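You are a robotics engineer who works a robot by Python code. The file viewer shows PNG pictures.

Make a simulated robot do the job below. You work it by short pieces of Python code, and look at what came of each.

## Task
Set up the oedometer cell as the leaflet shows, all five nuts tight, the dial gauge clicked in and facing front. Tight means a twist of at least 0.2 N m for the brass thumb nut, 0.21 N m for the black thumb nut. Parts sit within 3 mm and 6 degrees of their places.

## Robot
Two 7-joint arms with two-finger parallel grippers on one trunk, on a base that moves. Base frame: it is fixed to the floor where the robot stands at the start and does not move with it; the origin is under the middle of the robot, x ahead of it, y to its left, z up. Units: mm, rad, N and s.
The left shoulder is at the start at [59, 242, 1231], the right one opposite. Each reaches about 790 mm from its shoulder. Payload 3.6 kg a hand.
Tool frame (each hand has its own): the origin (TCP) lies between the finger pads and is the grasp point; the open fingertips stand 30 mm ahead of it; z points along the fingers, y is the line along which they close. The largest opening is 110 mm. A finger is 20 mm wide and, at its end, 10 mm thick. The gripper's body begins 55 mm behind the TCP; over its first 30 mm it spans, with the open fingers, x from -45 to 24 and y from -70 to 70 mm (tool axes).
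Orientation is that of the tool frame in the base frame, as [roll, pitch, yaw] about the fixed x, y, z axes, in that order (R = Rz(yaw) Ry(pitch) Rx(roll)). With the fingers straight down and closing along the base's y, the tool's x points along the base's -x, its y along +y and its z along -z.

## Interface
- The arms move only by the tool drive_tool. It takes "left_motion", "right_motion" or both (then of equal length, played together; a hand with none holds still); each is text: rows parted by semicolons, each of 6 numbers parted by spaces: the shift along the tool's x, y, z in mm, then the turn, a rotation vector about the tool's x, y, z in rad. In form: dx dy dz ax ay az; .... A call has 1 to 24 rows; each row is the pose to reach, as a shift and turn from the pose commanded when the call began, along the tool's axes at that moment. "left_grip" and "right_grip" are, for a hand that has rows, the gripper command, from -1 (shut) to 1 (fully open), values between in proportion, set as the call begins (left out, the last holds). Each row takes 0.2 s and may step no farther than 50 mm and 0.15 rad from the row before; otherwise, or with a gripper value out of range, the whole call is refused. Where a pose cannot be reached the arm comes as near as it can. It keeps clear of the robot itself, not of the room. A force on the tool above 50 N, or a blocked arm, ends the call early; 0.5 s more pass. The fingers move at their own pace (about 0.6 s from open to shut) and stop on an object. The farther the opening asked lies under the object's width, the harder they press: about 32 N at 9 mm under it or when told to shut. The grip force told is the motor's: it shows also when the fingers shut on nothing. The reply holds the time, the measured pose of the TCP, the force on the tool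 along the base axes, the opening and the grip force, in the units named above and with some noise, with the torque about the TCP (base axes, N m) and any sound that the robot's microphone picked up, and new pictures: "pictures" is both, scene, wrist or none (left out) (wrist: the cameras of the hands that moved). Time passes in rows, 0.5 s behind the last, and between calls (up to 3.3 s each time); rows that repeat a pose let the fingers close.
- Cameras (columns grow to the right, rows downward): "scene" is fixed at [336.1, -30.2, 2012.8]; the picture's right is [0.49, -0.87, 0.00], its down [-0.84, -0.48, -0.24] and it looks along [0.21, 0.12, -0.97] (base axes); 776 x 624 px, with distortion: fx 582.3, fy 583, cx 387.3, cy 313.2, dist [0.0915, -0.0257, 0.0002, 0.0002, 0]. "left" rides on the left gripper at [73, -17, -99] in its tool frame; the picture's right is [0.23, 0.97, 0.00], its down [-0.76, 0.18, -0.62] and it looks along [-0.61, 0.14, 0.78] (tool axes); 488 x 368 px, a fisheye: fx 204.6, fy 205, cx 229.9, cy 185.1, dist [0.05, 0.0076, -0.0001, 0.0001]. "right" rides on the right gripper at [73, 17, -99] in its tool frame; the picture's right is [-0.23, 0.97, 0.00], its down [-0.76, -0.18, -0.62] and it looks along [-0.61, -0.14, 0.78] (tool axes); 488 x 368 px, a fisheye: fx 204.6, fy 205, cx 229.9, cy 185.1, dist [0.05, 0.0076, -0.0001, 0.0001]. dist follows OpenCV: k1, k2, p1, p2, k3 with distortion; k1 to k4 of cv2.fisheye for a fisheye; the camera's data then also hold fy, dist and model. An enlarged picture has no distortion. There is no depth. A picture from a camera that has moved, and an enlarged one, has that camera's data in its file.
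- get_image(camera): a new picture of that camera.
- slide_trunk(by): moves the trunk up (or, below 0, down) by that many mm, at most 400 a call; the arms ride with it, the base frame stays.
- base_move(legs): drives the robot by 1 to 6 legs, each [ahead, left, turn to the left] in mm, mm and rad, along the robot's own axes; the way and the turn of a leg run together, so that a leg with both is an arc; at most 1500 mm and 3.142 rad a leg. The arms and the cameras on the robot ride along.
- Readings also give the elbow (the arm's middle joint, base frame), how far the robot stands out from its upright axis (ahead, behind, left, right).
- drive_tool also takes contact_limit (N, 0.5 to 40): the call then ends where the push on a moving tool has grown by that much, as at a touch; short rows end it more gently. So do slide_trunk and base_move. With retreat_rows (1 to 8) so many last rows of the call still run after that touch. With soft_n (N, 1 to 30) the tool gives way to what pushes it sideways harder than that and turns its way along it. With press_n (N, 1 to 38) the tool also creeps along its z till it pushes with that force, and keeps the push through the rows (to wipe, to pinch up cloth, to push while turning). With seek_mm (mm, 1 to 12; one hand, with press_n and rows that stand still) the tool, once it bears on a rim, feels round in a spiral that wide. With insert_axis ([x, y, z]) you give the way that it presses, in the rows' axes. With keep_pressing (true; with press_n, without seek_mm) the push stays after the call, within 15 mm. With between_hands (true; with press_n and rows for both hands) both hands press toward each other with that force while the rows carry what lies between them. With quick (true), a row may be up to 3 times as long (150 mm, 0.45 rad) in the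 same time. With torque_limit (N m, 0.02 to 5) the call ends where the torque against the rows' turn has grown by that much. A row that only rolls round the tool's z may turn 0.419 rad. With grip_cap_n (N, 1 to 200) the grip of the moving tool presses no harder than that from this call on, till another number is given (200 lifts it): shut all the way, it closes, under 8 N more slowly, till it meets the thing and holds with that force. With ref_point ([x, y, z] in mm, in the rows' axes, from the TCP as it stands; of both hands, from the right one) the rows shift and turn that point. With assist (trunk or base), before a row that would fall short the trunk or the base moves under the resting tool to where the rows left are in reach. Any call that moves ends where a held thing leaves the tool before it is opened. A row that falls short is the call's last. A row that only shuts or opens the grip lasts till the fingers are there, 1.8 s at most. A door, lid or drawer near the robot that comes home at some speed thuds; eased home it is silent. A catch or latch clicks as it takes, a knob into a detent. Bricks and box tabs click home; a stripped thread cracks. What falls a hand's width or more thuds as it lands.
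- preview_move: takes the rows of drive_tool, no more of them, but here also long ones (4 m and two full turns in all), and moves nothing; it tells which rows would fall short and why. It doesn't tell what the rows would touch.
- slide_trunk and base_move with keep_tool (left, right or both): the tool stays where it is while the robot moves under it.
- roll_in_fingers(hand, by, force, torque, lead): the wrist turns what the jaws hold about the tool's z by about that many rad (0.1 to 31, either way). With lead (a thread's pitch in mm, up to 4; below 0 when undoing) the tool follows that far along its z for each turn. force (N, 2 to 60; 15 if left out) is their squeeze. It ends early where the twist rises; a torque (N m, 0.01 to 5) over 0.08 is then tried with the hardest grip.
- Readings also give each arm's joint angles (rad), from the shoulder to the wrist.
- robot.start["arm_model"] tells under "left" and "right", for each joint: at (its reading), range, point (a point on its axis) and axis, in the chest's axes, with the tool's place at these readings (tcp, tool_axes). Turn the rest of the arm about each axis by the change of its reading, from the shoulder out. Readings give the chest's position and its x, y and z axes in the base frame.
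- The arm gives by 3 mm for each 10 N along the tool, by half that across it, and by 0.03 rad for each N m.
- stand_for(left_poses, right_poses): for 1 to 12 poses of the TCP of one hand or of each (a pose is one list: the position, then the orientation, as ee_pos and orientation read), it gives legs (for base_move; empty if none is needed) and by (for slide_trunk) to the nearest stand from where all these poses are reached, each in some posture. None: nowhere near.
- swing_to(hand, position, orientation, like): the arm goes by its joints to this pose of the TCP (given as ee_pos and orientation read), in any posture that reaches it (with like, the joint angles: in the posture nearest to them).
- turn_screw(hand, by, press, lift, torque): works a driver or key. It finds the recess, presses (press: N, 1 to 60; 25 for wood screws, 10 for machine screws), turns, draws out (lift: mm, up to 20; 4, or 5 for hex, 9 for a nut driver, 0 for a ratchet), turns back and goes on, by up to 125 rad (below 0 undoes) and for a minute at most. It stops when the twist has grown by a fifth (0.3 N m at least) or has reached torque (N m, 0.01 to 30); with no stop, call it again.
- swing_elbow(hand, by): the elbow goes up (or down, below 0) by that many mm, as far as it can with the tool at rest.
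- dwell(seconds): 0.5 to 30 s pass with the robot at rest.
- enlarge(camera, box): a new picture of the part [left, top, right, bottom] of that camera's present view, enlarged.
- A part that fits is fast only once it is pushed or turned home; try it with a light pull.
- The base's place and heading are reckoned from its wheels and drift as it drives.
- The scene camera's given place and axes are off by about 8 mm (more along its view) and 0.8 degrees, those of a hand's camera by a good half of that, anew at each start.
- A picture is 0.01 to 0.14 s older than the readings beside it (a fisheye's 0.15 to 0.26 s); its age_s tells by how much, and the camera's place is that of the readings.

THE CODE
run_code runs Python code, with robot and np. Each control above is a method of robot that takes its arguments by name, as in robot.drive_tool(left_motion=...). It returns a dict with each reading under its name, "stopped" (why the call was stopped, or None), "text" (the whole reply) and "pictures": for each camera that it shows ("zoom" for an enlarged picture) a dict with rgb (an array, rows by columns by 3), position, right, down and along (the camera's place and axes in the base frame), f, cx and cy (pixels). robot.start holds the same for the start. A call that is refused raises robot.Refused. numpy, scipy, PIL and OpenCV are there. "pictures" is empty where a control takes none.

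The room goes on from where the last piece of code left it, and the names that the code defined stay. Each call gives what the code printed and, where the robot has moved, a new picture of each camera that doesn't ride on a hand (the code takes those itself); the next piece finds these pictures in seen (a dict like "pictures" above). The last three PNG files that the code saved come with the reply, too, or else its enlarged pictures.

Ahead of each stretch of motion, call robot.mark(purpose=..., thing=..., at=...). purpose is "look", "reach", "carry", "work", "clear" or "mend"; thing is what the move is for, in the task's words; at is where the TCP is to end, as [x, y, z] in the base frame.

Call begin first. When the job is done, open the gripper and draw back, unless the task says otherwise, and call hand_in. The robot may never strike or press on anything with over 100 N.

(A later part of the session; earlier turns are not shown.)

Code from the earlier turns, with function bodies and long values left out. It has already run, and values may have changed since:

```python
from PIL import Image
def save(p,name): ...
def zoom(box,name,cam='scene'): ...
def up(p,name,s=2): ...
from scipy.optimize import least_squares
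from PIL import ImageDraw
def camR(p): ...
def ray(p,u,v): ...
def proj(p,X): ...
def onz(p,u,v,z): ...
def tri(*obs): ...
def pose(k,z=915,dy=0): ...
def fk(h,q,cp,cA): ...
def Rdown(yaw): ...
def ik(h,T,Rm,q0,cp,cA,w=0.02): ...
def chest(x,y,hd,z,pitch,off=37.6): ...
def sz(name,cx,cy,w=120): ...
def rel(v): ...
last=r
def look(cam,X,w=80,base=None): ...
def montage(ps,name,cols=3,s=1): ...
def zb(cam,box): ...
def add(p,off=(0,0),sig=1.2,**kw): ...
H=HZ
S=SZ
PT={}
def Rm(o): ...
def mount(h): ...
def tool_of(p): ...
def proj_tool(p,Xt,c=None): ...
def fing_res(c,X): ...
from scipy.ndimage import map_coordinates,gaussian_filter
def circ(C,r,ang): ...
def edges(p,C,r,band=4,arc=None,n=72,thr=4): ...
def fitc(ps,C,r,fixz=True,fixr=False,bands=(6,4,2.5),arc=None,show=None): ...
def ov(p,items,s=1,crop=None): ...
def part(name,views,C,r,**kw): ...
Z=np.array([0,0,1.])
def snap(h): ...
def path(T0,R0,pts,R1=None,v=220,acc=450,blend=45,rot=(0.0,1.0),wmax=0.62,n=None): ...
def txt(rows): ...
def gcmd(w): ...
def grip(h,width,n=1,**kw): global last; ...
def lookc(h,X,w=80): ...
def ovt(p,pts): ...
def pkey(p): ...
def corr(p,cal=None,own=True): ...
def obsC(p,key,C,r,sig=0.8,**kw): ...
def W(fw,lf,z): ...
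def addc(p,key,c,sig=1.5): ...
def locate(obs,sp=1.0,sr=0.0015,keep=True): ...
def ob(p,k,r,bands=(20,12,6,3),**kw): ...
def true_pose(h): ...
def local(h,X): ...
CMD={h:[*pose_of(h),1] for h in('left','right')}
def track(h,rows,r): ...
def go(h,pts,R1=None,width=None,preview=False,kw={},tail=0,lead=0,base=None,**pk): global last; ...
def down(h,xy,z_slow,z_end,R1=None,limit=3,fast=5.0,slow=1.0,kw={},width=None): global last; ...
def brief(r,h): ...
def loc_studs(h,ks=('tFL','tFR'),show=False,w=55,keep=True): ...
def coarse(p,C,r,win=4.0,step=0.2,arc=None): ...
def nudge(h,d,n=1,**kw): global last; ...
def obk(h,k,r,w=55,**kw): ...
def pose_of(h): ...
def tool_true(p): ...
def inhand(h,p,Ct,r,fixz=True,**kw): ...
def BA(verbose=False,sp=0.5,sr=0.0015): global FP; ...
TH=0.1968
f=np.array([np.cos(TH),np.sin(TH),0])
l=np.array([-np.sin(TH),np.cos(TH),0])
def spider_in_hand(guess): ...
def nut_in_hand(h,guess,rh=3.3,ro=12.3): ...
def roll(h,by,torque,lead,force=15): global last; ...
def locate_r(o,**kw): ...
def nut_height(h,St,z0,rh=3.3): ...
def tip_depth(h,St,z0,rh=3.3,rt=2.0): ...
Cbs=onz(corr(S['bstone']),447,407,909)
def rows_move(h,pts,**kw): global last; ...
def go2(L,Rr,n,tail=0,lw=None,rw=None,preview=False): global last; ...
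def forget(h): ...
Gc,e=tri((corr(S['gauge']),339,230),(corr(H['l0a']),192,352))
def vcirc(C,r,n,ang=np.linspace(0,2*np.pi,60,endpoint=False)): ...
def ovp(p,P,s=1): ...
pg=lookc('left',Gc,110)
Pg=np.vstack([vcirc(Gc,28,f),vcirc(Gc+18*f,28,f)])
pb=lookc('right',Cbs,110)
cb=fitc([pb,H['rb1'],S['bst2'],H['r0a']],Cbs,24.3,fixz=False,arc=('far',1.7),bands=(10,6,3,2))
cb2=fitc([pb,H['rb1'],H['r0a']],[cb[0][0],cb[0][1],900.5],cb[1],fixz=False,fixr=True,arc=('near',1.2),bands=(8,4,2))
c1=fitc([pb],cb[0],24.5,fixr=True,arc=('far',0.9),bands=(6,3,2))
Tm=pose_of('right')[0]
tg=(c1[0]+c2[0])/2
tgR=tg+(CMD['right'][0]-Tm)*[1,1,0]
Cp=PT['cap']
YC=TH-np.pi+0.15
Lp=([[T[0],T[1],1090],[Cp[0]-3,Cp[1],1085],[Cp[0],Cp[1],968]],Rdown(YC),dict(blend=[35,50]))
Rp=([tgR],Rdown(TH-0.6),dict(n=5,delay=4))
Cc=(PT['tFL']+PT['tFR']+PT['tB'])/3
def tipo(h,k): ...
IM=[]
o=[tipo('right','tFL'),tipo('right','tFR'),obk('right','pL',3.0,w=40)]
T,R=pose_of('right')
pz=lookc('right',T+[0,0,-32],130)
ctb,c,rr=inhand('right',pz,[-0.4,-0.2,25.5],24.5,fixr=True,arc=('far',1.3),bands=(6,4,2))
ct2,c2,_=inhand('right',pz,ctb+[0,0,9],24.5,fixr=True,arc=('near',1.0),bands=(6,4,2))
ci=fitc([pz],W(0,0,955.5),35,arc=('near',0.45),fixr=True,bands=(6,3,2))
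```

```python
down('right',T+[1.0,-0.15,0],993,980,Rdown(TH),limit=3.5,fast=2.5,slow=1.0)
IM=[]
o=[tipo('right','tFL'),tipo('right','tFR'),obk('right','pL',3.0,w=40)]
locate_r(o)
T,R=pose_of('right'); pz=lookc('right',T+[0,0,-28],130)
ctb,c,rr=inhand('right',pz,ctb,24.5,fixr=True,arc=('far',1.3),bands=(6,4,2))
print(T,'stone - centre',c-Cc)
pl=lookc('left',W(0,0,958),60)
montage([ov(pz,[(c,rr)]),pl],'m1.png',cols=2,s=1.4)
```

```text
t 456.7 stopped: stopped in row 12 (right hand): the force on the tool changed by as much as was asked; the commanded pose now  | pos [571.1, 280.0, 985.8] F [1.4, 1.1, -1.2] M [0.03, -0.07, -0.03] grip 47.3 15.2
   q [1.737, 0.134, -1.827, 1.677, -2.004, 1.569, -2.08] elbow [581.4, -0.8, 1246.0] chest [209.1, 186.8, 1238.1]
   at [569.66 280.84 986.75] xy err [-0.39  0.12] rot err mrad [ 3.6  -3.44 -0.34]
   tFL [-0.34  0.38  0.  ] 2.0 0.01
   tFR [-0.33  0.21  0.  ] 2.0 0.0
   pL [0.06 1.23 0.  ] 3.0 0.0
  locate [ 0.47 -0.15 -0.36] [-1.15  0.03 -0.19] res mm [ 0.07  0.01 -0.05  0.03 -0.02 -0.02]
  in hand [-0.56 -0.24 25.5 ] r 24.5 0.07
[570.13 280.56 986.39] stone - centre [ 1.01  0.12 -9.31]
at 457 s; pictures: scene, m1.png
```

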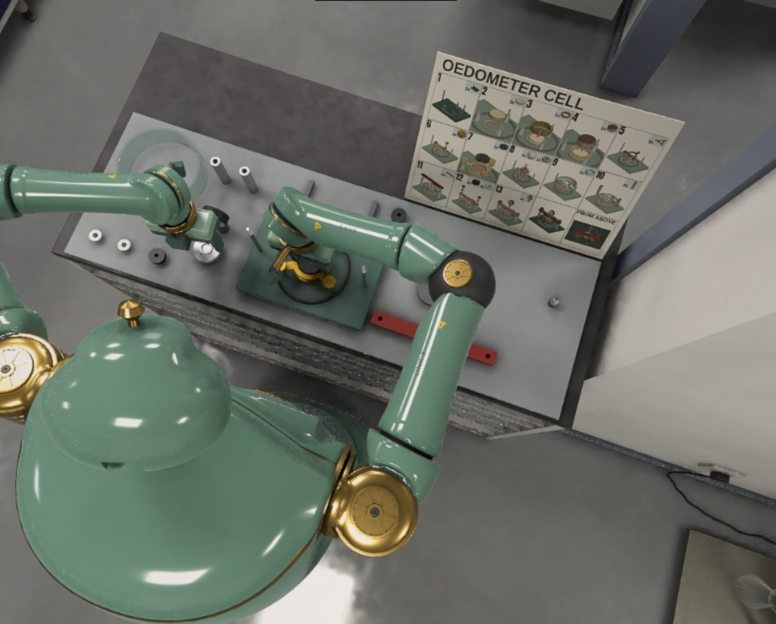

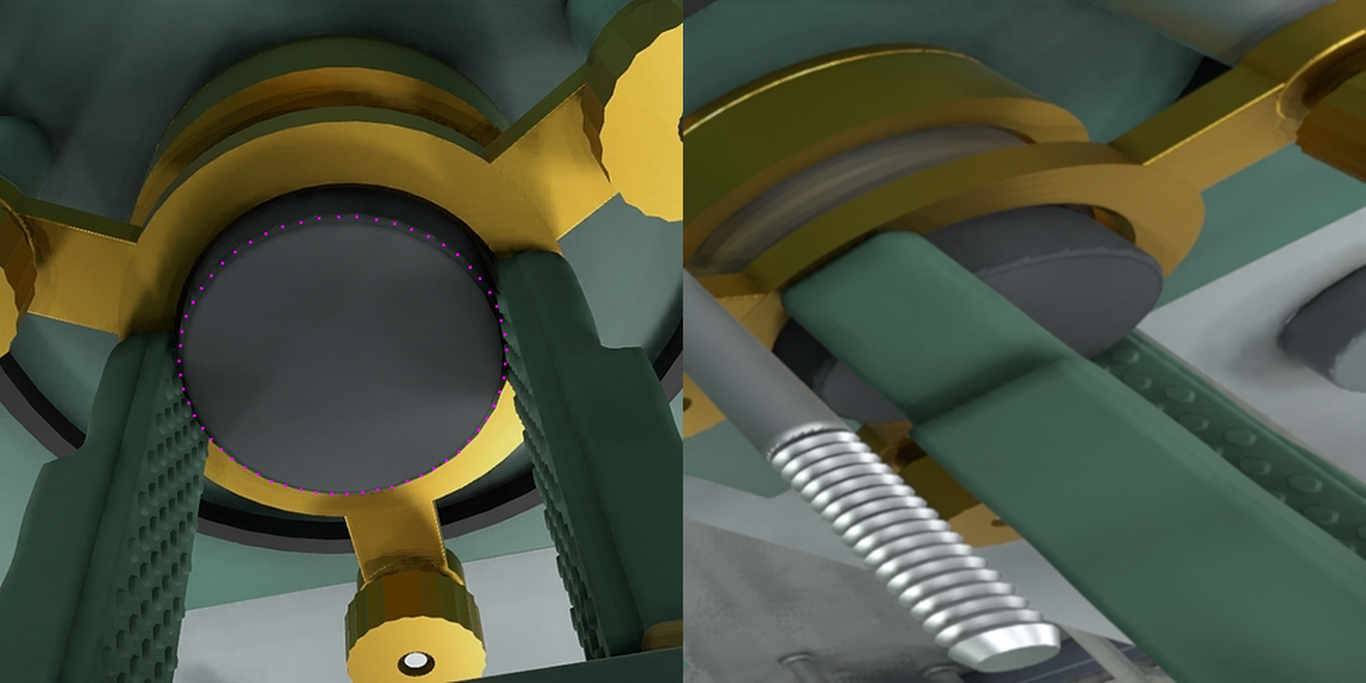

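```python
def sph_pts(q,C,r,ang):
    d=C-q['position']; L=np.linalg.norm(d); d=d/L; u=np.cross(d,Z); u/=np.linalg.norm(u); v=np.cross(u,d)
    return C-d*r*r/L+r*np.sqrt(1-r*r/L/L)*(np.outer(np.cos(ang),u)+np.outer(np.sin(ang),v))
def gedges(p,fn,band,n=60):
    q=corr(p)
    if '_g' not in p: p['_g']=gaussian_filter(p['rgb'].astype(float),(0.8,0.8,0))
    g=p['_g']; ang=np.linspace(0,2*np.pi,n,endpoint=False) if np.isscalar(n) else n
    A=proj(q,fn(q,ang)); Tn=proj(q,fn(q,ang+1e-3))-A; Tn/=np.linalg.norm(Tn,axis=1)[:,None]; Nn=np.c_[Tn[:,1],-Tn[:,0]]
    s=np.arange(-band-1,band+1.01,0.25); Pp=A[:,None]+s[None,:,None]*Nn[:,None]
    ok=(Pp.min(1)>2).all(1)&(Pp[:,:,0].max(1)<g.shape[1]-3)&(Pp[:,:,1].max(1)<g.shape[0]-3)
    V=np.stack([map_coordinates(g[:,:,c],[Pp[:,:,1],Pp[:,:,0]],order=1,mode='nearest') for c in range(3)],-1)
    Gd=gaussian_filter(np.linalg.norm(V[:,4:]-V[:,:-4],axis=2),(0,1.5)); j=Gd.argmax(1); ok&=(Gd.max(1)>4)&(j>0)&(j<Gd.shape[1]-1)
    return ang[ok],(A+s[2:-2][j][:,None]*Nn)[ok],Nn[ok]
def gfit(ps,model,x0,sig,bands=(8,5,3,2),n=60):
    x=np.array(x0,float); x0=x.copy()
    for b in bands:
        E=[(corr(p),*gedges(p,lambda q,a:model(q,a,x),b,n)) for p in ps]
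        s=least_squares(lambda y:np.r_[np.concatenate([((proj(q,model(q,a,y))-e)*Nn).sum(1) for q,a,e,Nn in E if len(a)]),(y-x0)/np.array(sig)],x,loss='cauchy',f_scale=1.0); x=s.x
    return x,round(float(np.median(np.abs(s.fun))),2)
sphm=lambda q,a,x:sph_pts(q,x[:3],x[3],a)
bv=[S['bring'],H['r7b'],H['rb2'],H['r0a']]
B0,e=tri((corr(S['bring']),580,226),(corr(H['r7b']),747-488,251),(corr(H['rb2']),1222-976,258),(corr(H['r0a']),271,360)); print(B0,e)
xb,e=gfit(bv,sphm,[*B0,8],[3,3,3,1]); print('ball',xb,e)
stand=fitc(bv[1:3],[xb[0],xb[1],900],9,fixz=True,arc=('near',1.2),bands=(15,8,4,2)); print('stand foot',stand)
montage([ovp(p,np.vstack([sph_pts(corr(p),xb[:3],xb[3],np.linspace(0,6.28,40)),circ([xb[0],xb[1],912],9,np.linspace(0,6.28,40)),circ([xb[0],xb[1],900],9,np.linspace(0,6.28,40))])) for p in bv[1:3]],'m1.png',s=1.4)
IM=[]; o=[obk('left','bn1',4.3,w=35),obk('left','w2',14,w=35,arc=('far',1.6)),obk('left','pL',3.0,w=40),tipo('left','tB')]
locate_r(o)
pc=lookc('left',PT['cap'],90); cv=[pc,S['gauge'],H['l0a'],H['l1a']]
c_r=fitc(cv,PT['cap'],11.3,fixz=False,arc=('far',1.6)); c_i=fitc(cv,c_r[0],7.8,fixz=False,arc=('near',1.4)); c_t=fitc(cv,c_r[0]-[0,0,4],24.5,fixz=False,arc=('far',1.6),bands=(8,5,3,2)); print(c_r,c_i,c_t,pose_of('left')[0])
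montage(IM+[ov(pc,[c_r[:2],c_i[:2],c_t[:2]]),ov(H['l0a'],[c_r[:2],c_i[:2],c_t[:2]])],'m2.png')
```

```text
[ 749.97 -162.43  917.1 ] [0.46, 0.29, 1.08, 0.79]
ball [ 749.39 -162.36  917.3     7.28] 0.71
stand foot (array([ 750.1 , -162.36,  900.  ]), 8.980973696241692, 0.05)
   bn1 [-2.14 -0.34  0.  ] 4.3 0.03
   w2 [-2.38  0.38  0.  ] 11.97 0.03
   pL [-1.85  0.28  0.  ] 2.96 0.0
   tB [ 3.9  -9.42  0.  ] 2.0 0.29
  locate [ 4.74 -5.87 -0.43] [ 16.19  13.56 -14.98] res mm [-1.59 -1.2   1.77 -0.33  0.68  2.91 -0.82 -1.51]
   drop pL
  locate [ 0.03 -0.23 -2.8 ] [ 3.83  0.79 -4.57] res mm [ 0.13  0.04 -0.08 -0.05 -0.02  0.  ]
(array([497.3 , 483.76, 918.07]), 9.85275408421957, 0.23) (array([497.87, 484.45, 917.91]), 8.55573087818835, 0.18) (array([498.06, 484.47, 914.81]), 27.22195583799658, 0.1) [495.83 486.38 965.35]
at 457 s; pictures: m1.png, m2.png
```

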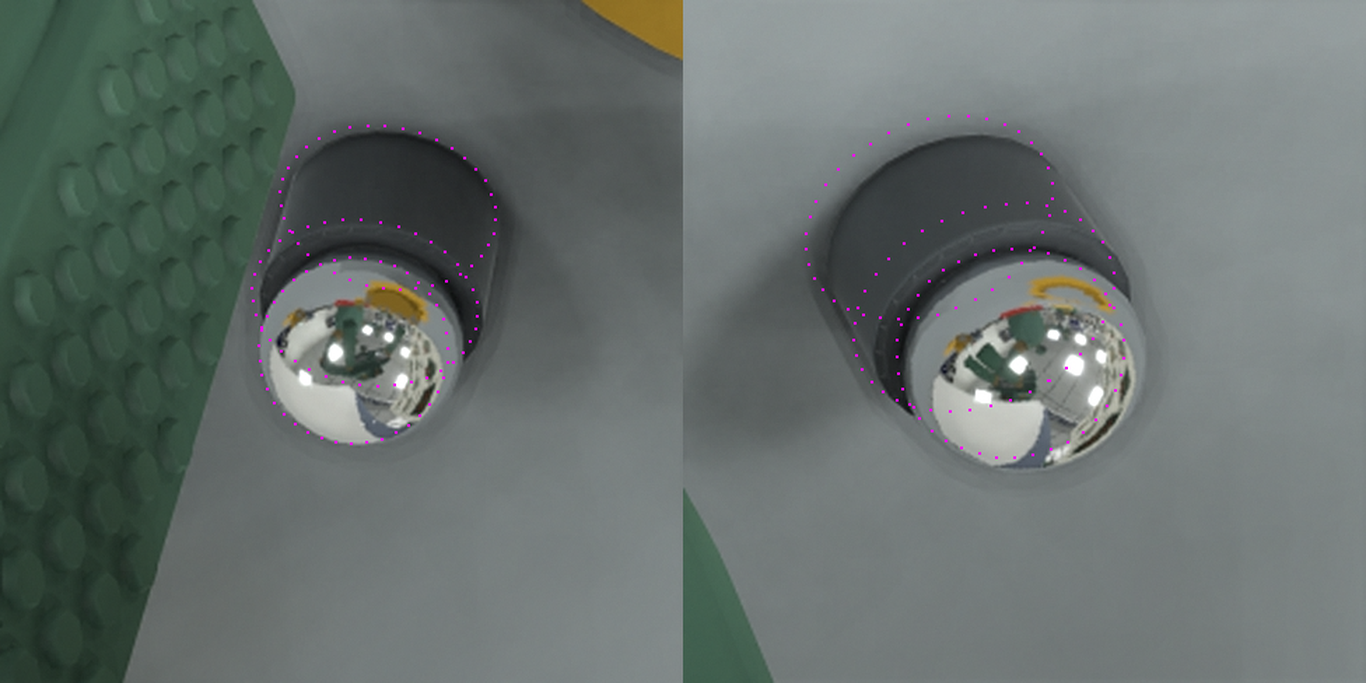

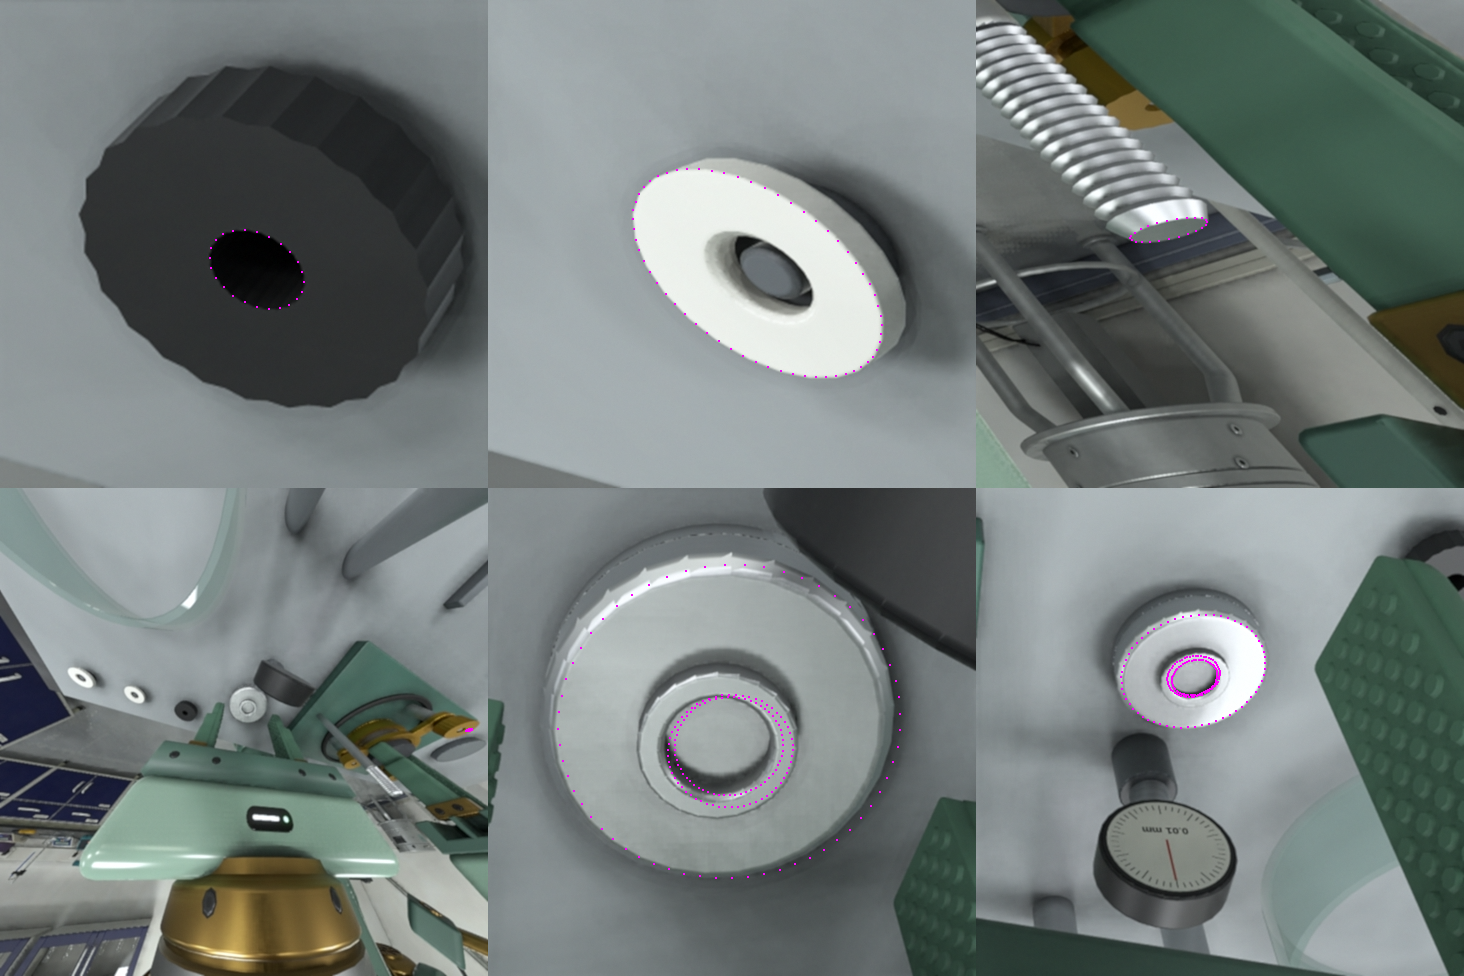

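```python
forget('left'); IM=[]
o=[obk('left','bn1',4.3,w=35),obk('left','pL',3.0,w=40)]
locate_r(o)
c_t=fitc(cv,[497.6,484.3,914.5],27.2,fixz=False,arc=('far',1.6),bands=(8,5,3,2)); c_r=fitc(cv,c_t[0]+[0,0,4],12,fixz=False,arc=('far',1.6)); c_i=fitc(cv,c_r[0],8.3,fixz=False,arc=('near',1.4));  print(c_t,c_r,c_i,pose_of('left')[0])
c_l=fitc([pc],c_t[0],c_t[1],fixr=True,arc=('far',1.6)); print(c_l)
pw=lookc('left',PT['w2'],35); pw1=lookc('left',PT['w1'],30); wv=[pw,S['wash'],H['l1b'],H['l0c']]
WS={}
for k,p in(('w2',pw),('w1',pw1)):
    wv[0]=p; WS[k]=fitc(wv,PT[k]+[0,0,2],12,fixz=False,arc=('far',1.6),bands=(8,5,3,2)); print(k,WS[k])
montage([ov(pc,[c_r[:2],c_i[:2],c_t[:2]]),ov(pw,[(WS['w2'][0]-[0,0,d],WS['w2'][1]) for d in(0,4)]),ov(H['l0c'],[WS['w2'][:2],WS['w1'][:2]])],'m2.png')
```

```text
bn1 [-2.14 -0.34  0.  ] 4.3 0.03
   pL [-1.84  0.28  0.  ] 2.96 0.0
  locate [1.91 0.36 0.11] [-0.39 -1.07 -0.37] res mm [ 0.   -0.02  0.    0.01]
(array([498.46, 484.81, 914.64]), 26.86399879272862, 0.1) (array([498.23, 485.1 , 918.91]), 12.541443339296341, 0.15) (array([498.31, 484.48, 917.74]), 8.865498635747196, 0.12) [498.07 486.28 968.31]
(array([498.38, 485.29, 914.64]), 26.86399879272862, 0.12)
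w2 (array([423.38, 628.72, 910.79]), 11.950182326325496, 0.09)
w1 (array([411.53, 687.7 , 910.72]), 11.933837701475179, 0.07)
at 457 s; pictures: m2.png
```

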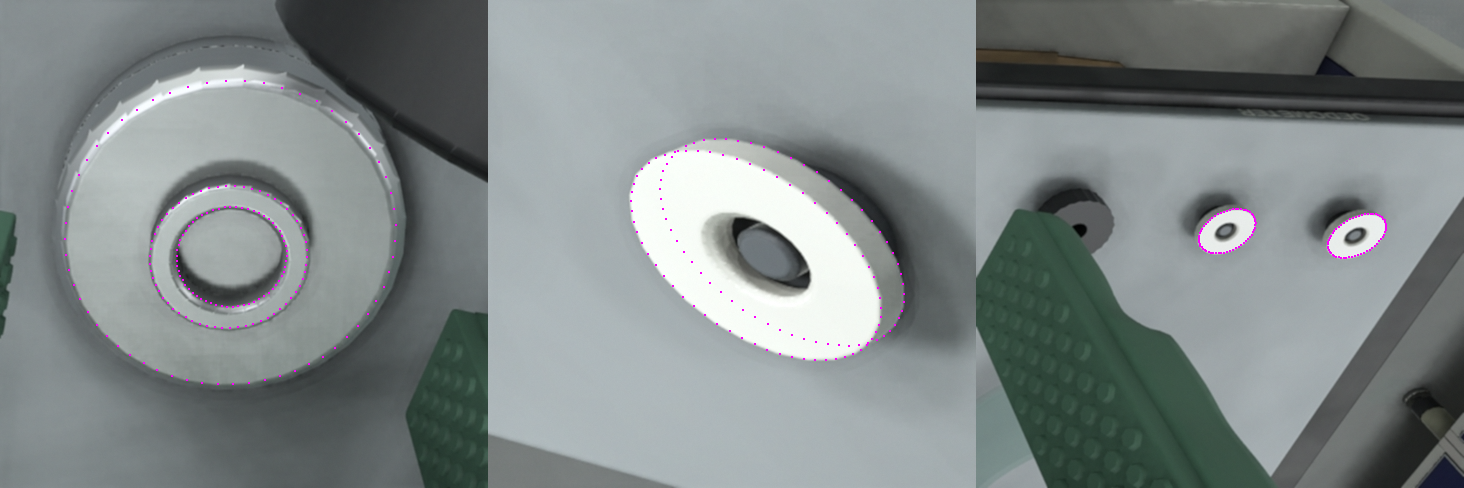

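```python
robot.mark(purpose='clear',thing='top porous stone',at=W(0,0,1088).tolist())
grip('right',58)
Bc=np.array([750.0,-162.4,917.3]); Cp=np.array([498.3,484.9,914.6])
Tm=pose_of('left')[0]; tgL=np.array([Cp[0],Cp[1],935.0])+(CMD['left'][0]-Tm)*[1,1,0]; print(Tm,CMD['left'][0])
T=CMD['right'][0]
Rp=([[T[0],T[1],1090],[Bc[0]-10,Bc[1]+20,1075],[Bc[0],Bc[1],968]],Rdown(TH-0.7),dict(blend=[45,90],rot=(0.2,0.9)))
Lp=([tgL],Rdown(YC),dict(n=6,delay=8))
go2(Lp,Rp,17,2,preview=True)
robot.mark(purpose='reach',thing='loading cap',at=[498.3,484.9,935])
go2(Lp,Rp,17,2,lw=68)
grip('left',0,grip_cap_n=22)
IM=[]; o=[obk('left','bn1',4.3,w=35),obk('left','pL',3.0,w=40)]
T,R=pose_of('left'); pz=lookc('left',T+[0,0,-20],110)
sc=lookc('scene',W(0,0,960),100)
cs=fitc([sc],W(0,0,960.5),24.3,arc=('far',1.6)); print('black stone in the cell',cs,cs[0]-Cc)
montage(IM+[pz],'m1.png'); montage([ov(sc,[cs[:2]])],'m2.png')
```

```text
t 457.4 stopped:  | pos [571.0, 278.9, 986.4] F [-0.9, 0.5, 1.6] M [0.01, -0.02, 0.0] grip 57.5 0.0
   q [1.737, 0.134, -1.827, 1.672, -1.997, 1.571, -2.089] elbow [581.4, -0.8, 1246.0] chest [208.8, 186.5, 1238.1]
   > right_mean force: [-0.05, 0.08, 0.48]
[497.9  486.21 968.38] [496.68 485.01 968.17]
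every row is in reach
t 461.3 stopped:  | pos [497.6, 482.7, 935.1] F [0.4, -0.5, -0.9] M [-0.02, 0.0, -0.01] grip 67.4 0.1
   q [1.44, 0.99, -1.682, 2.138, 1.794, -1.658, -1.299] elbow [323.3, 704.6, 1188.2] chest [208.9, 186.4, 1238.1]
   > left_mean force: [-0.08, 0.5, -0.2]
   left at [496.29 483.65 934.3 ] err [-0.79 -0.06 -0.7 ] rot [-0.03  3.07  3.16]
t 461.3 stopped:  | pos [749.4, -163.5, 968.4] F [0.3, 0.7, -0.2] M [0.03, 0.04, -0.02] grip 57.5 0.0
   q [1.778, 1.059, -1.984, 1.391, -1.899, 1.504, -2.587] elbow [495.5, -267.2, 1242.0] chest [208.9, 186.4, 1238.1]
   > right_mean force: [0.17, -0.25, -0.31]
   right at [ 750.84 -164.32  968.53] err [ 0.84 -1.92  0.53] rot [-3.43  2.53  1.93]
t 463.0 stopped:  | pos [497.2, 483.7, 935.1] F [-0.3, -0.2, 1.7] M [0.12, 0.11, 0.04] grip 57.2 19.6
   q [1.438, 0.991, -1.681, 2.14, 1.794, -1.658, -1.299] elbow [318.7, 705.1, 1185.8] chest [208.7, 186.8, 1237.9]
   > left_mean force: [0.09, 0.02, 0.61]
   bn1 [-3.82 -0.53  0.  ] 4.36 0.03
   pL [38.16  6.14  0.  ] 42.01 0.35
black stone in the cell (array([569.39, 279.71, 960.5 ]), 26.270991458913674, 0.0) [-0.41 -0.67 -9.71]
at 463 s; pictures: scene, m1.png, m2.png
```

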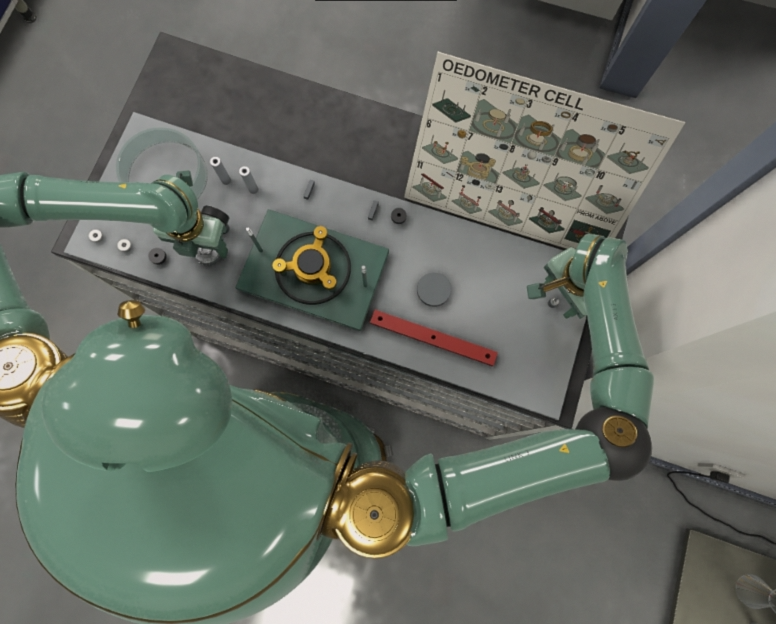

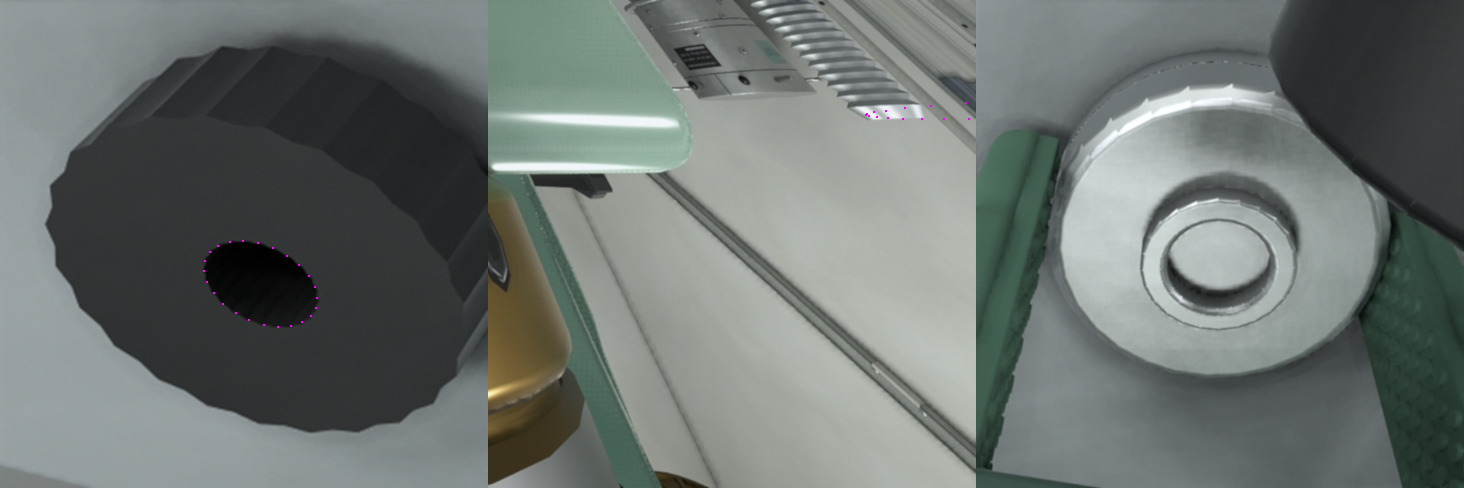

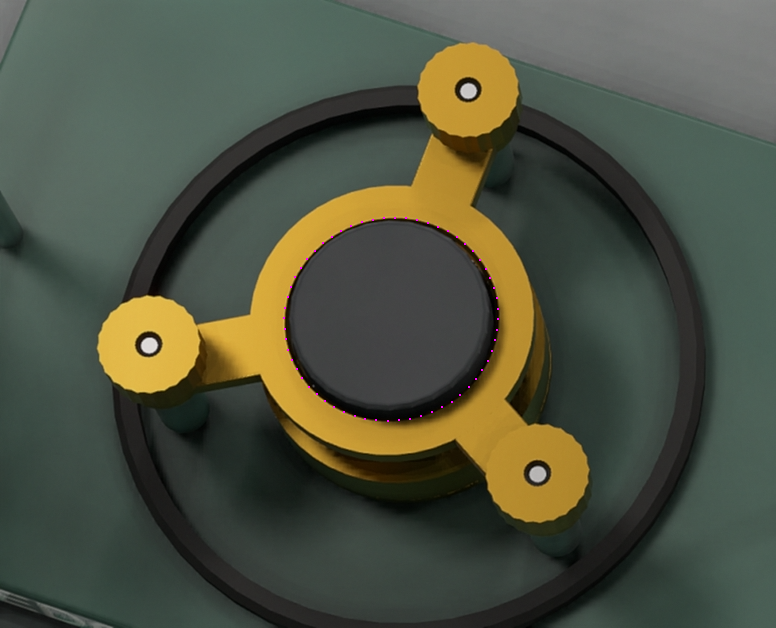

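```python
def visible(h,X,m=12):
    p=snap(h); u,v=proj(corr(p),X)[0]
    return m<u<488-m and m<v<368-m and np.hypot(u-229.9,v-185.1)<232
T,R=pose_of('left')
ctc,c,rr=inhand('left',pz,[0,0,20],26.9,arc=('far',1.2),bands=(10,6,3,2)); ctr,c,rr=inhand('left',pz,ctc-[0,0,4.2],12.5,arc=('far',1.6),bands=(8,4,2))
tg=W(0,0,0)-Rdown(TH-np.pi)@np.array([ctr[0],ctr[1],0])
robot.mark(purpose='carry',thing='loading cap',at=[float(tg[0]),float(tg[1]),996])
go('left',[[T[0],T[1],1090],[tg[0],tg[1],1092],[tg[0],tg[1],1005]],Rdown(TH-np.pi+0.01),blend=[40,35],tail=2,rot=(0.3,0.9))
IM=[]; print([visible('left',PT[k]) for k in('tB','tFL','tFR','pL','pR')])
o=[tipo('left','tB'),obk('left','pL',3.0,w=40),obk('left','pR',3.0,w=40)]
T,R=pose_of('left'); pz=lookc('left',T+[0,0,-28],130); up(snap('left'),'w.png')
montage(IM+[pz],'m1.png',cols=2)
```

```text
in hand [-0.31 -0.07 20.  ] r 26.14 0.04
  in hand [ 0.02 -0.22 15.8 ] r 12.31 0.04
t 466.5 stopped:  | pos [570.2, 279.4, 1006.5] F [-0.1, -0.5, -2.6] M [-0.03, 0.02, 0.02] grip 57.2 19.4
   q [1.632, 0.305, -1.646, 1.806, 2.073, -1.799, -1.058] elbow [467.1, 549.9, 1223.3] chest [209.1, 186.9, 1237.8]
   > left_mean force: [-0.35, 0.15, -2.52]
   15 rows; at [ 568.33  279.48 1006.21] err [-1.49 -0.69  1.21] rot err mrad [-4.73  0.92 -1.17] meas-cmd [-1.12 -0.51  0.91]
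[np.True_, np.True_, np.True_, np.True_, np.True_]
   tB [-1.95 -0.62  0.  ] 2.0 0.01
   pL [-2.44 -0.55  0.  ] 2.97 0.02
   pR [-2.12 -1.57  0.  ] 2.99 0.0
at 467 s; pictures: scene, w.png, m1.png
```

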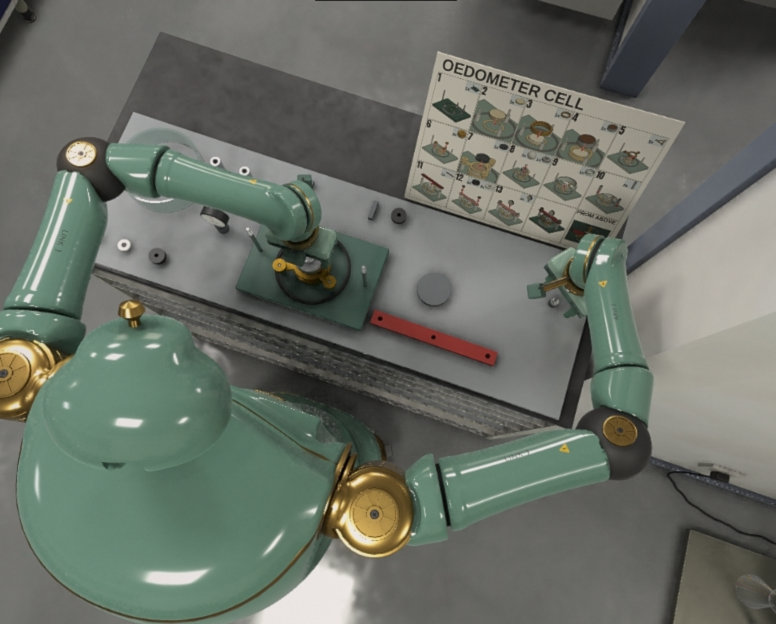

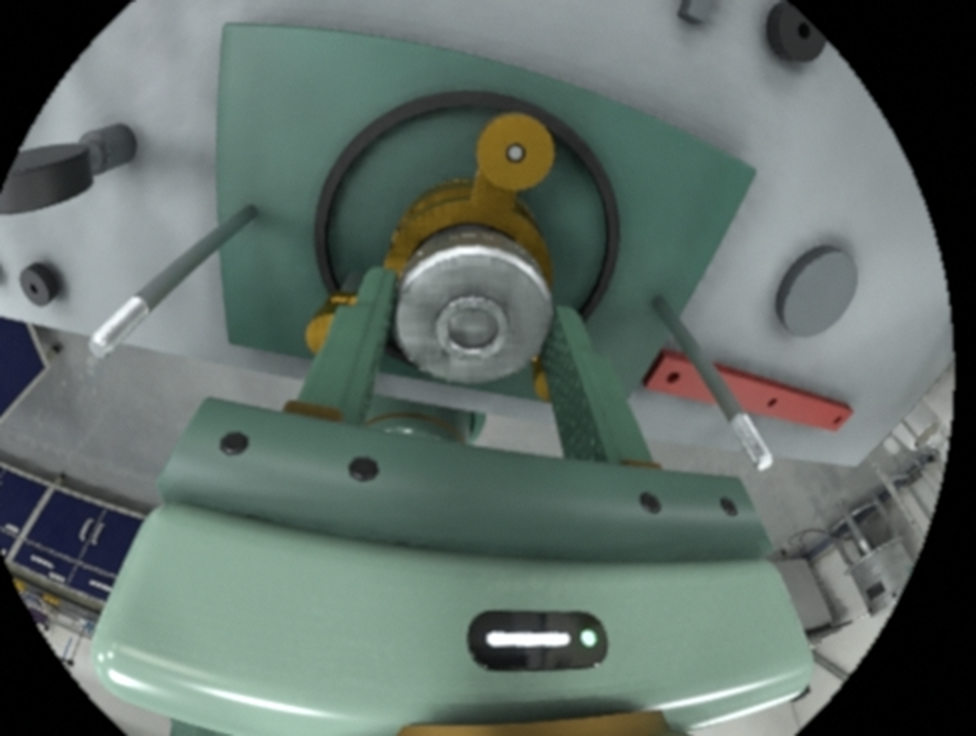

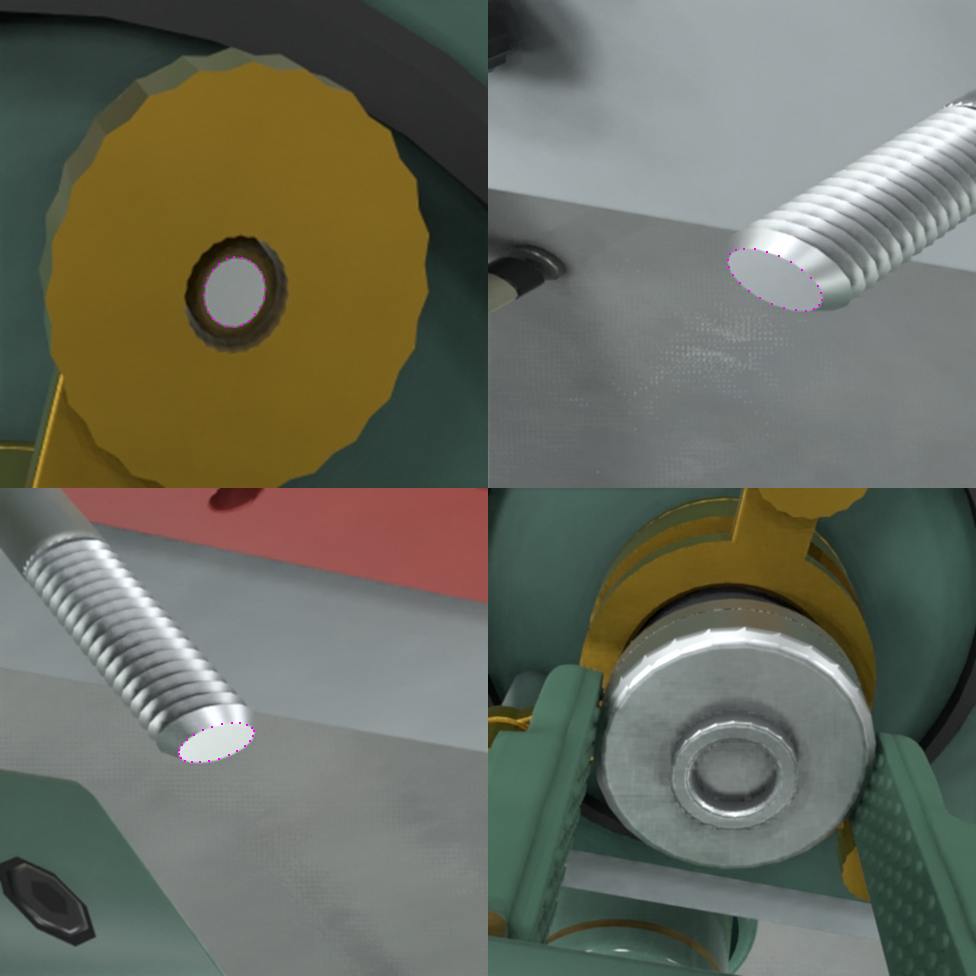

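```python
locate_r(o); T,R=pose_of('left')
ctr,c,rr=inhand('left',pz,ctr,12.4,arc=('far',1.6),bands=(6,4,2)); D=T+R@(ctr+[0,0,19])-Cc; print(T,'cap - centre',D)
down('left',T-D,999,986,Rdown(TH-np.pi+0.01),limit=4,fast=2.0,slow=1.0)
IM=[]; o=[tipo('left','tB'),obk('left','pL',3.0,w=40),obk('left','pR',3.0,w=40)]; locate_r(o)
T,R=pose_of('left'); pz=lookc('left',T+[0,0,-28],130)
ctr,c,rr=inhand('left',pz,ctr,12.4,arc=('far',1.6),bands=(6,4,2)); print(T,'cap ring',c,c-Cc)
pr=lookc('right',W(0,0,965),40) if visible('right',W(0,0,965)) else lookc('scene',W(0,0,965),90)
montage([ov(pz,[(c,rr)]),pr],'m1.png',cols=2)
```

```text
locate [ 2.11  0.49 -0.33] [ 0.92  0.74 -1.79] res mm [ 0.06  0.09 -0.04 -0.03  0.   -0.06]
  in hand [ 0.19 -0.1  15.8 ] r 12.53 0.07
[ 570.31  280.18 1005.9 ] cap - centre [ 0.61 -0.19  0.89]
t 469.8 stopped: stopped in row 14 (left hand): the force on the tool changed by as much as was asked; the commanded pose now l | pos [570.7, 280.8, 994.0] F [1.2, -0.5, -0.5] M [0.05, -0.01, -0.02] grip 57.2 19.2
   q [1.604, 0.305, -1.655, 1.799, 2.039, -1.787, -1.068] elbow [468.8, 550.7, 1213.7] chest [208.9, 186.8, 1237.8]
   at [568.06 280.38 994.01] xy err [-1.64  0.01] rot err mrad [-2.35  3.38 -2.15]
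   tB [-2.57 -0.61  0.  ] 2.0 0.01
   pL [-3.88  0.44  0.  ] 3.01 0.02
   pR [-3.1  -2.42  0.  ] 3.01 0.0
  locate [ 2.56  0.48 -0.83] [-0.25  0.17 -0.71] res mm [ 0.01  0.06 -0.02 -0.03  0.02 -0.02]
  in hand [-0.14 -0.14 15.8 ] r 12.29 0.06
[570.58 280.88 993.19] cap ring [570.36 280.96 977.39] [0.55 0.58 7.18]
at 470 s; pictures: scene, m1.png
```

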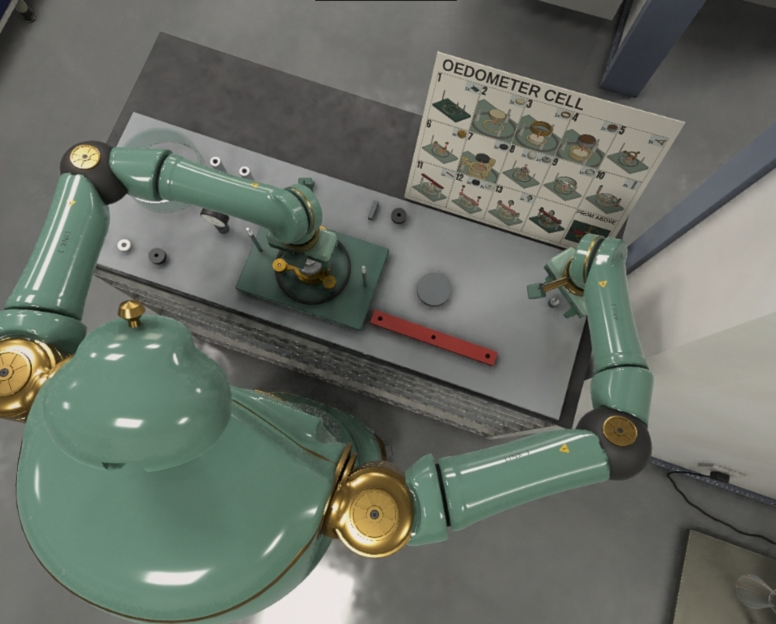

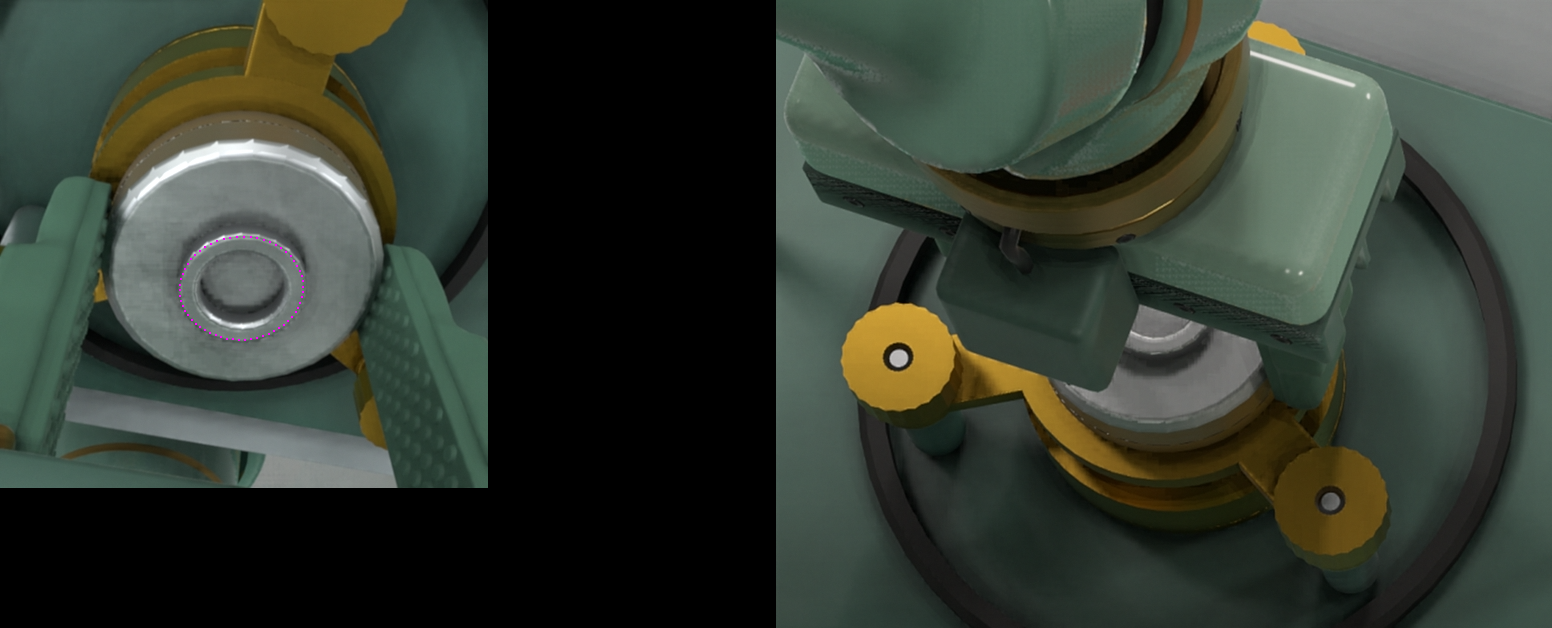

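```python
J0,e=tri((corr(S['jar']),355,297),(corr(H['l1c']),1217-976,270)); print(J0,e)
jv=[S['jar'],H['l1c']]
jt=fitc(jv,[J0[0],J0[1],J0[2]],81,fixz=False,arc=('far',1.5),bands=(12,8,4,2)); print('top outer',jt)
ji=fitc(jv,jt[0],jt[1]-5,fixz=False,arc=('near',1.3),bands=(6,4,2)); print('top inner',ji)
jb=fitc(jv,[jt[0][0],jt[0][1],900],jt[1],fixz=False,arc=('near',1.3),bands=(6,4,2)); print('bottom outer',jb)
jbi=fitc(jv,[jt[0][0],jt[0][1],900],ji[1],fixz=False,arc=('far',1.3),bands=(6,4,2)); print('bottom inner',jbi)
montage([ov(S['jar'],[jt[:2],ji[:2],jb[:2],jbi[:2]]),ov(H['l1c'],[jt[:2],ji[:2],jb[:2],jbi[:2]],s=1.28)],'m1.png')
pb=lookc('right',Bc,45)
xb,e=gfit([pb],sphm,[*Bc,7.5],[3,3,0.01,0.5]); print(xb,e,pose_of('right')[0])
stand=fitc([pb],[xb[0],xb[1],900],9,arc=('near',1.2),bands=(15,8,4,2),fixr=True); print('stand foot',stand)
sv=[S['cell'],H['r1a'],H['l1d'],H['l0b']]
print('seal',fitc(sv,W(0,0,923),75,fixz=False,arc=('far',1.5)),fitc(sv,W(0,0,920),75,fixz=False,arc=('near',1.3)),fitc(sv,W(0,0,925),69,fixz=False,arc=('near',1.3)))
montage([ovp(pb,np.vstack([sph_pts(corr(pb),xb[:3],xb[3],np.linspace(0,6.28,40)),circ([xb[0],xb[1],912],9,np.linspace(0,6.28,40)),circ(stand[0],9,np.linspace(0,6.28,40))]))],'m2.png',s=1.4)
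```

```text
[589.97 650.1  935.46] [4.61, 4.61]
top outer (array([588.16, 646.93, 945.84]), 79.45052070326237, 0.22)
top inner (array([590.72, 647.23, 948.4 ]), 76.17415340575423, 0.07)
bottom outer (array([590.62, 647.14, 899.73]), 81.3280043671357, 0.08)
bottom inner (array([590.48, 647.06, 900.32]), 76.05956537705528, 0.01)
[ 750.88 -163.16  917.3     7.27] 0.57 [ 750.87 -164.31  968.55]
stand foot (array([ 751.98, -163.61,  900.  ]), 9.0, 0.02)
seal (array([569.72, 280.25, 924.11]), 74.8600846560847, 0.13) (array([569.73, 280.26, 920.19]), 75.26647385866215, 0.09) (array([569.75, 280.23, 925.39]), 68.77051775728933, 0.1)
at 470 s; pictures: m1.png, m2.png
```

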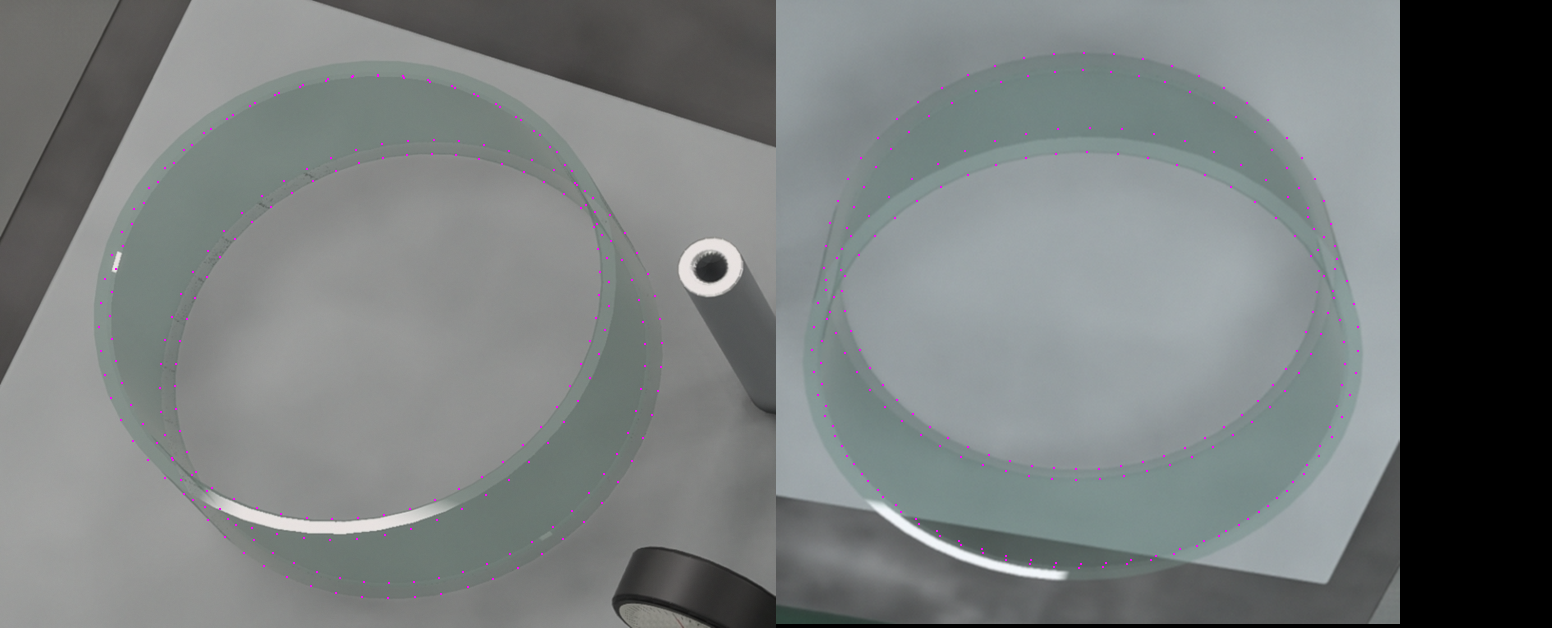

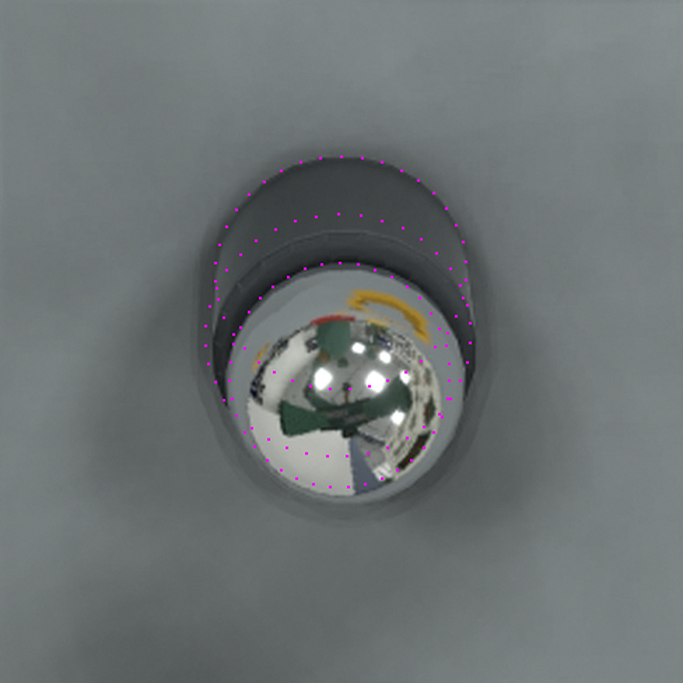

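```python
q=corr(pb); o_,d_=ray(q,247,272); t=((stand[0][:2]-o_[:2])@d_[:2])/(d_[:2]@d_[:2]); Bl=o_+t*d_; print('ball',Bl,'r',(465-227)/2.8/q['f']*t)
print('stand top',fitc([pb],[Bl[0],Bl[1],912],8.8,fixr=True,fixz=True,arc=('near',1.0),bands=(5,3)))
print(pose_of('right')[0],CMD['right'][0],last['right_ee_pos'])
Jc=np.array([590.6,647.1,948.0])
def pol(a): return -np.cos(a)*l+np.sin(a)*f     # 0 = right, 90 deg = back
aJ=np.radians(150); YJ=TH-np.pi-np.radians(30)
gJ=Jc+78.5*pol(aJ); print('jar grip',gJ,rel(gJ))
T=CMD['left'][0]
Lp=([[T[0],T[1],1092],[gJ[0],gJ[1]-10,1085],[gJ[0],gJ[1],995]],Rdown(YJ),dict(blend=[40,70],rot=(0.2,0.9)))
tgR=np.array([Bl[0],Bl[1],943.0])+(CMD['right'][0]-pose_of('right')[0])*[1,1,0]
Rp=([tgR],Rdown(TH-0.7),dict(n=6,delay=6))
go2(Lp,Rp,16,2,preview=True)
print(ik('left',np.array([*gJ[:2],950]),Rdown(YJ),np.array(last['left_joint angles']),np.array(last['chest position']),last['chest axes']))
```

```text
ball [ 752.01 -163.57  915.76] r 8.08605662775359
stand top (array([ 751.85, -163.52,  912.  ]), 8.8, 0.03)
[ 750.87 -164.31  968.55] [ 750.17 -162.78  968.11] [749.5, -163.5, 968.4]
jar grip [615.8  721.45 948.  ] [131.35 423.56 948.  ]
every row is in reach
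(array([ 1.39,  0.96, -1.42,  1.17,  1.98, -1.72, -2.92]), np.float64(0.0006967464650255036))
at 470 s; pictures: scene
```

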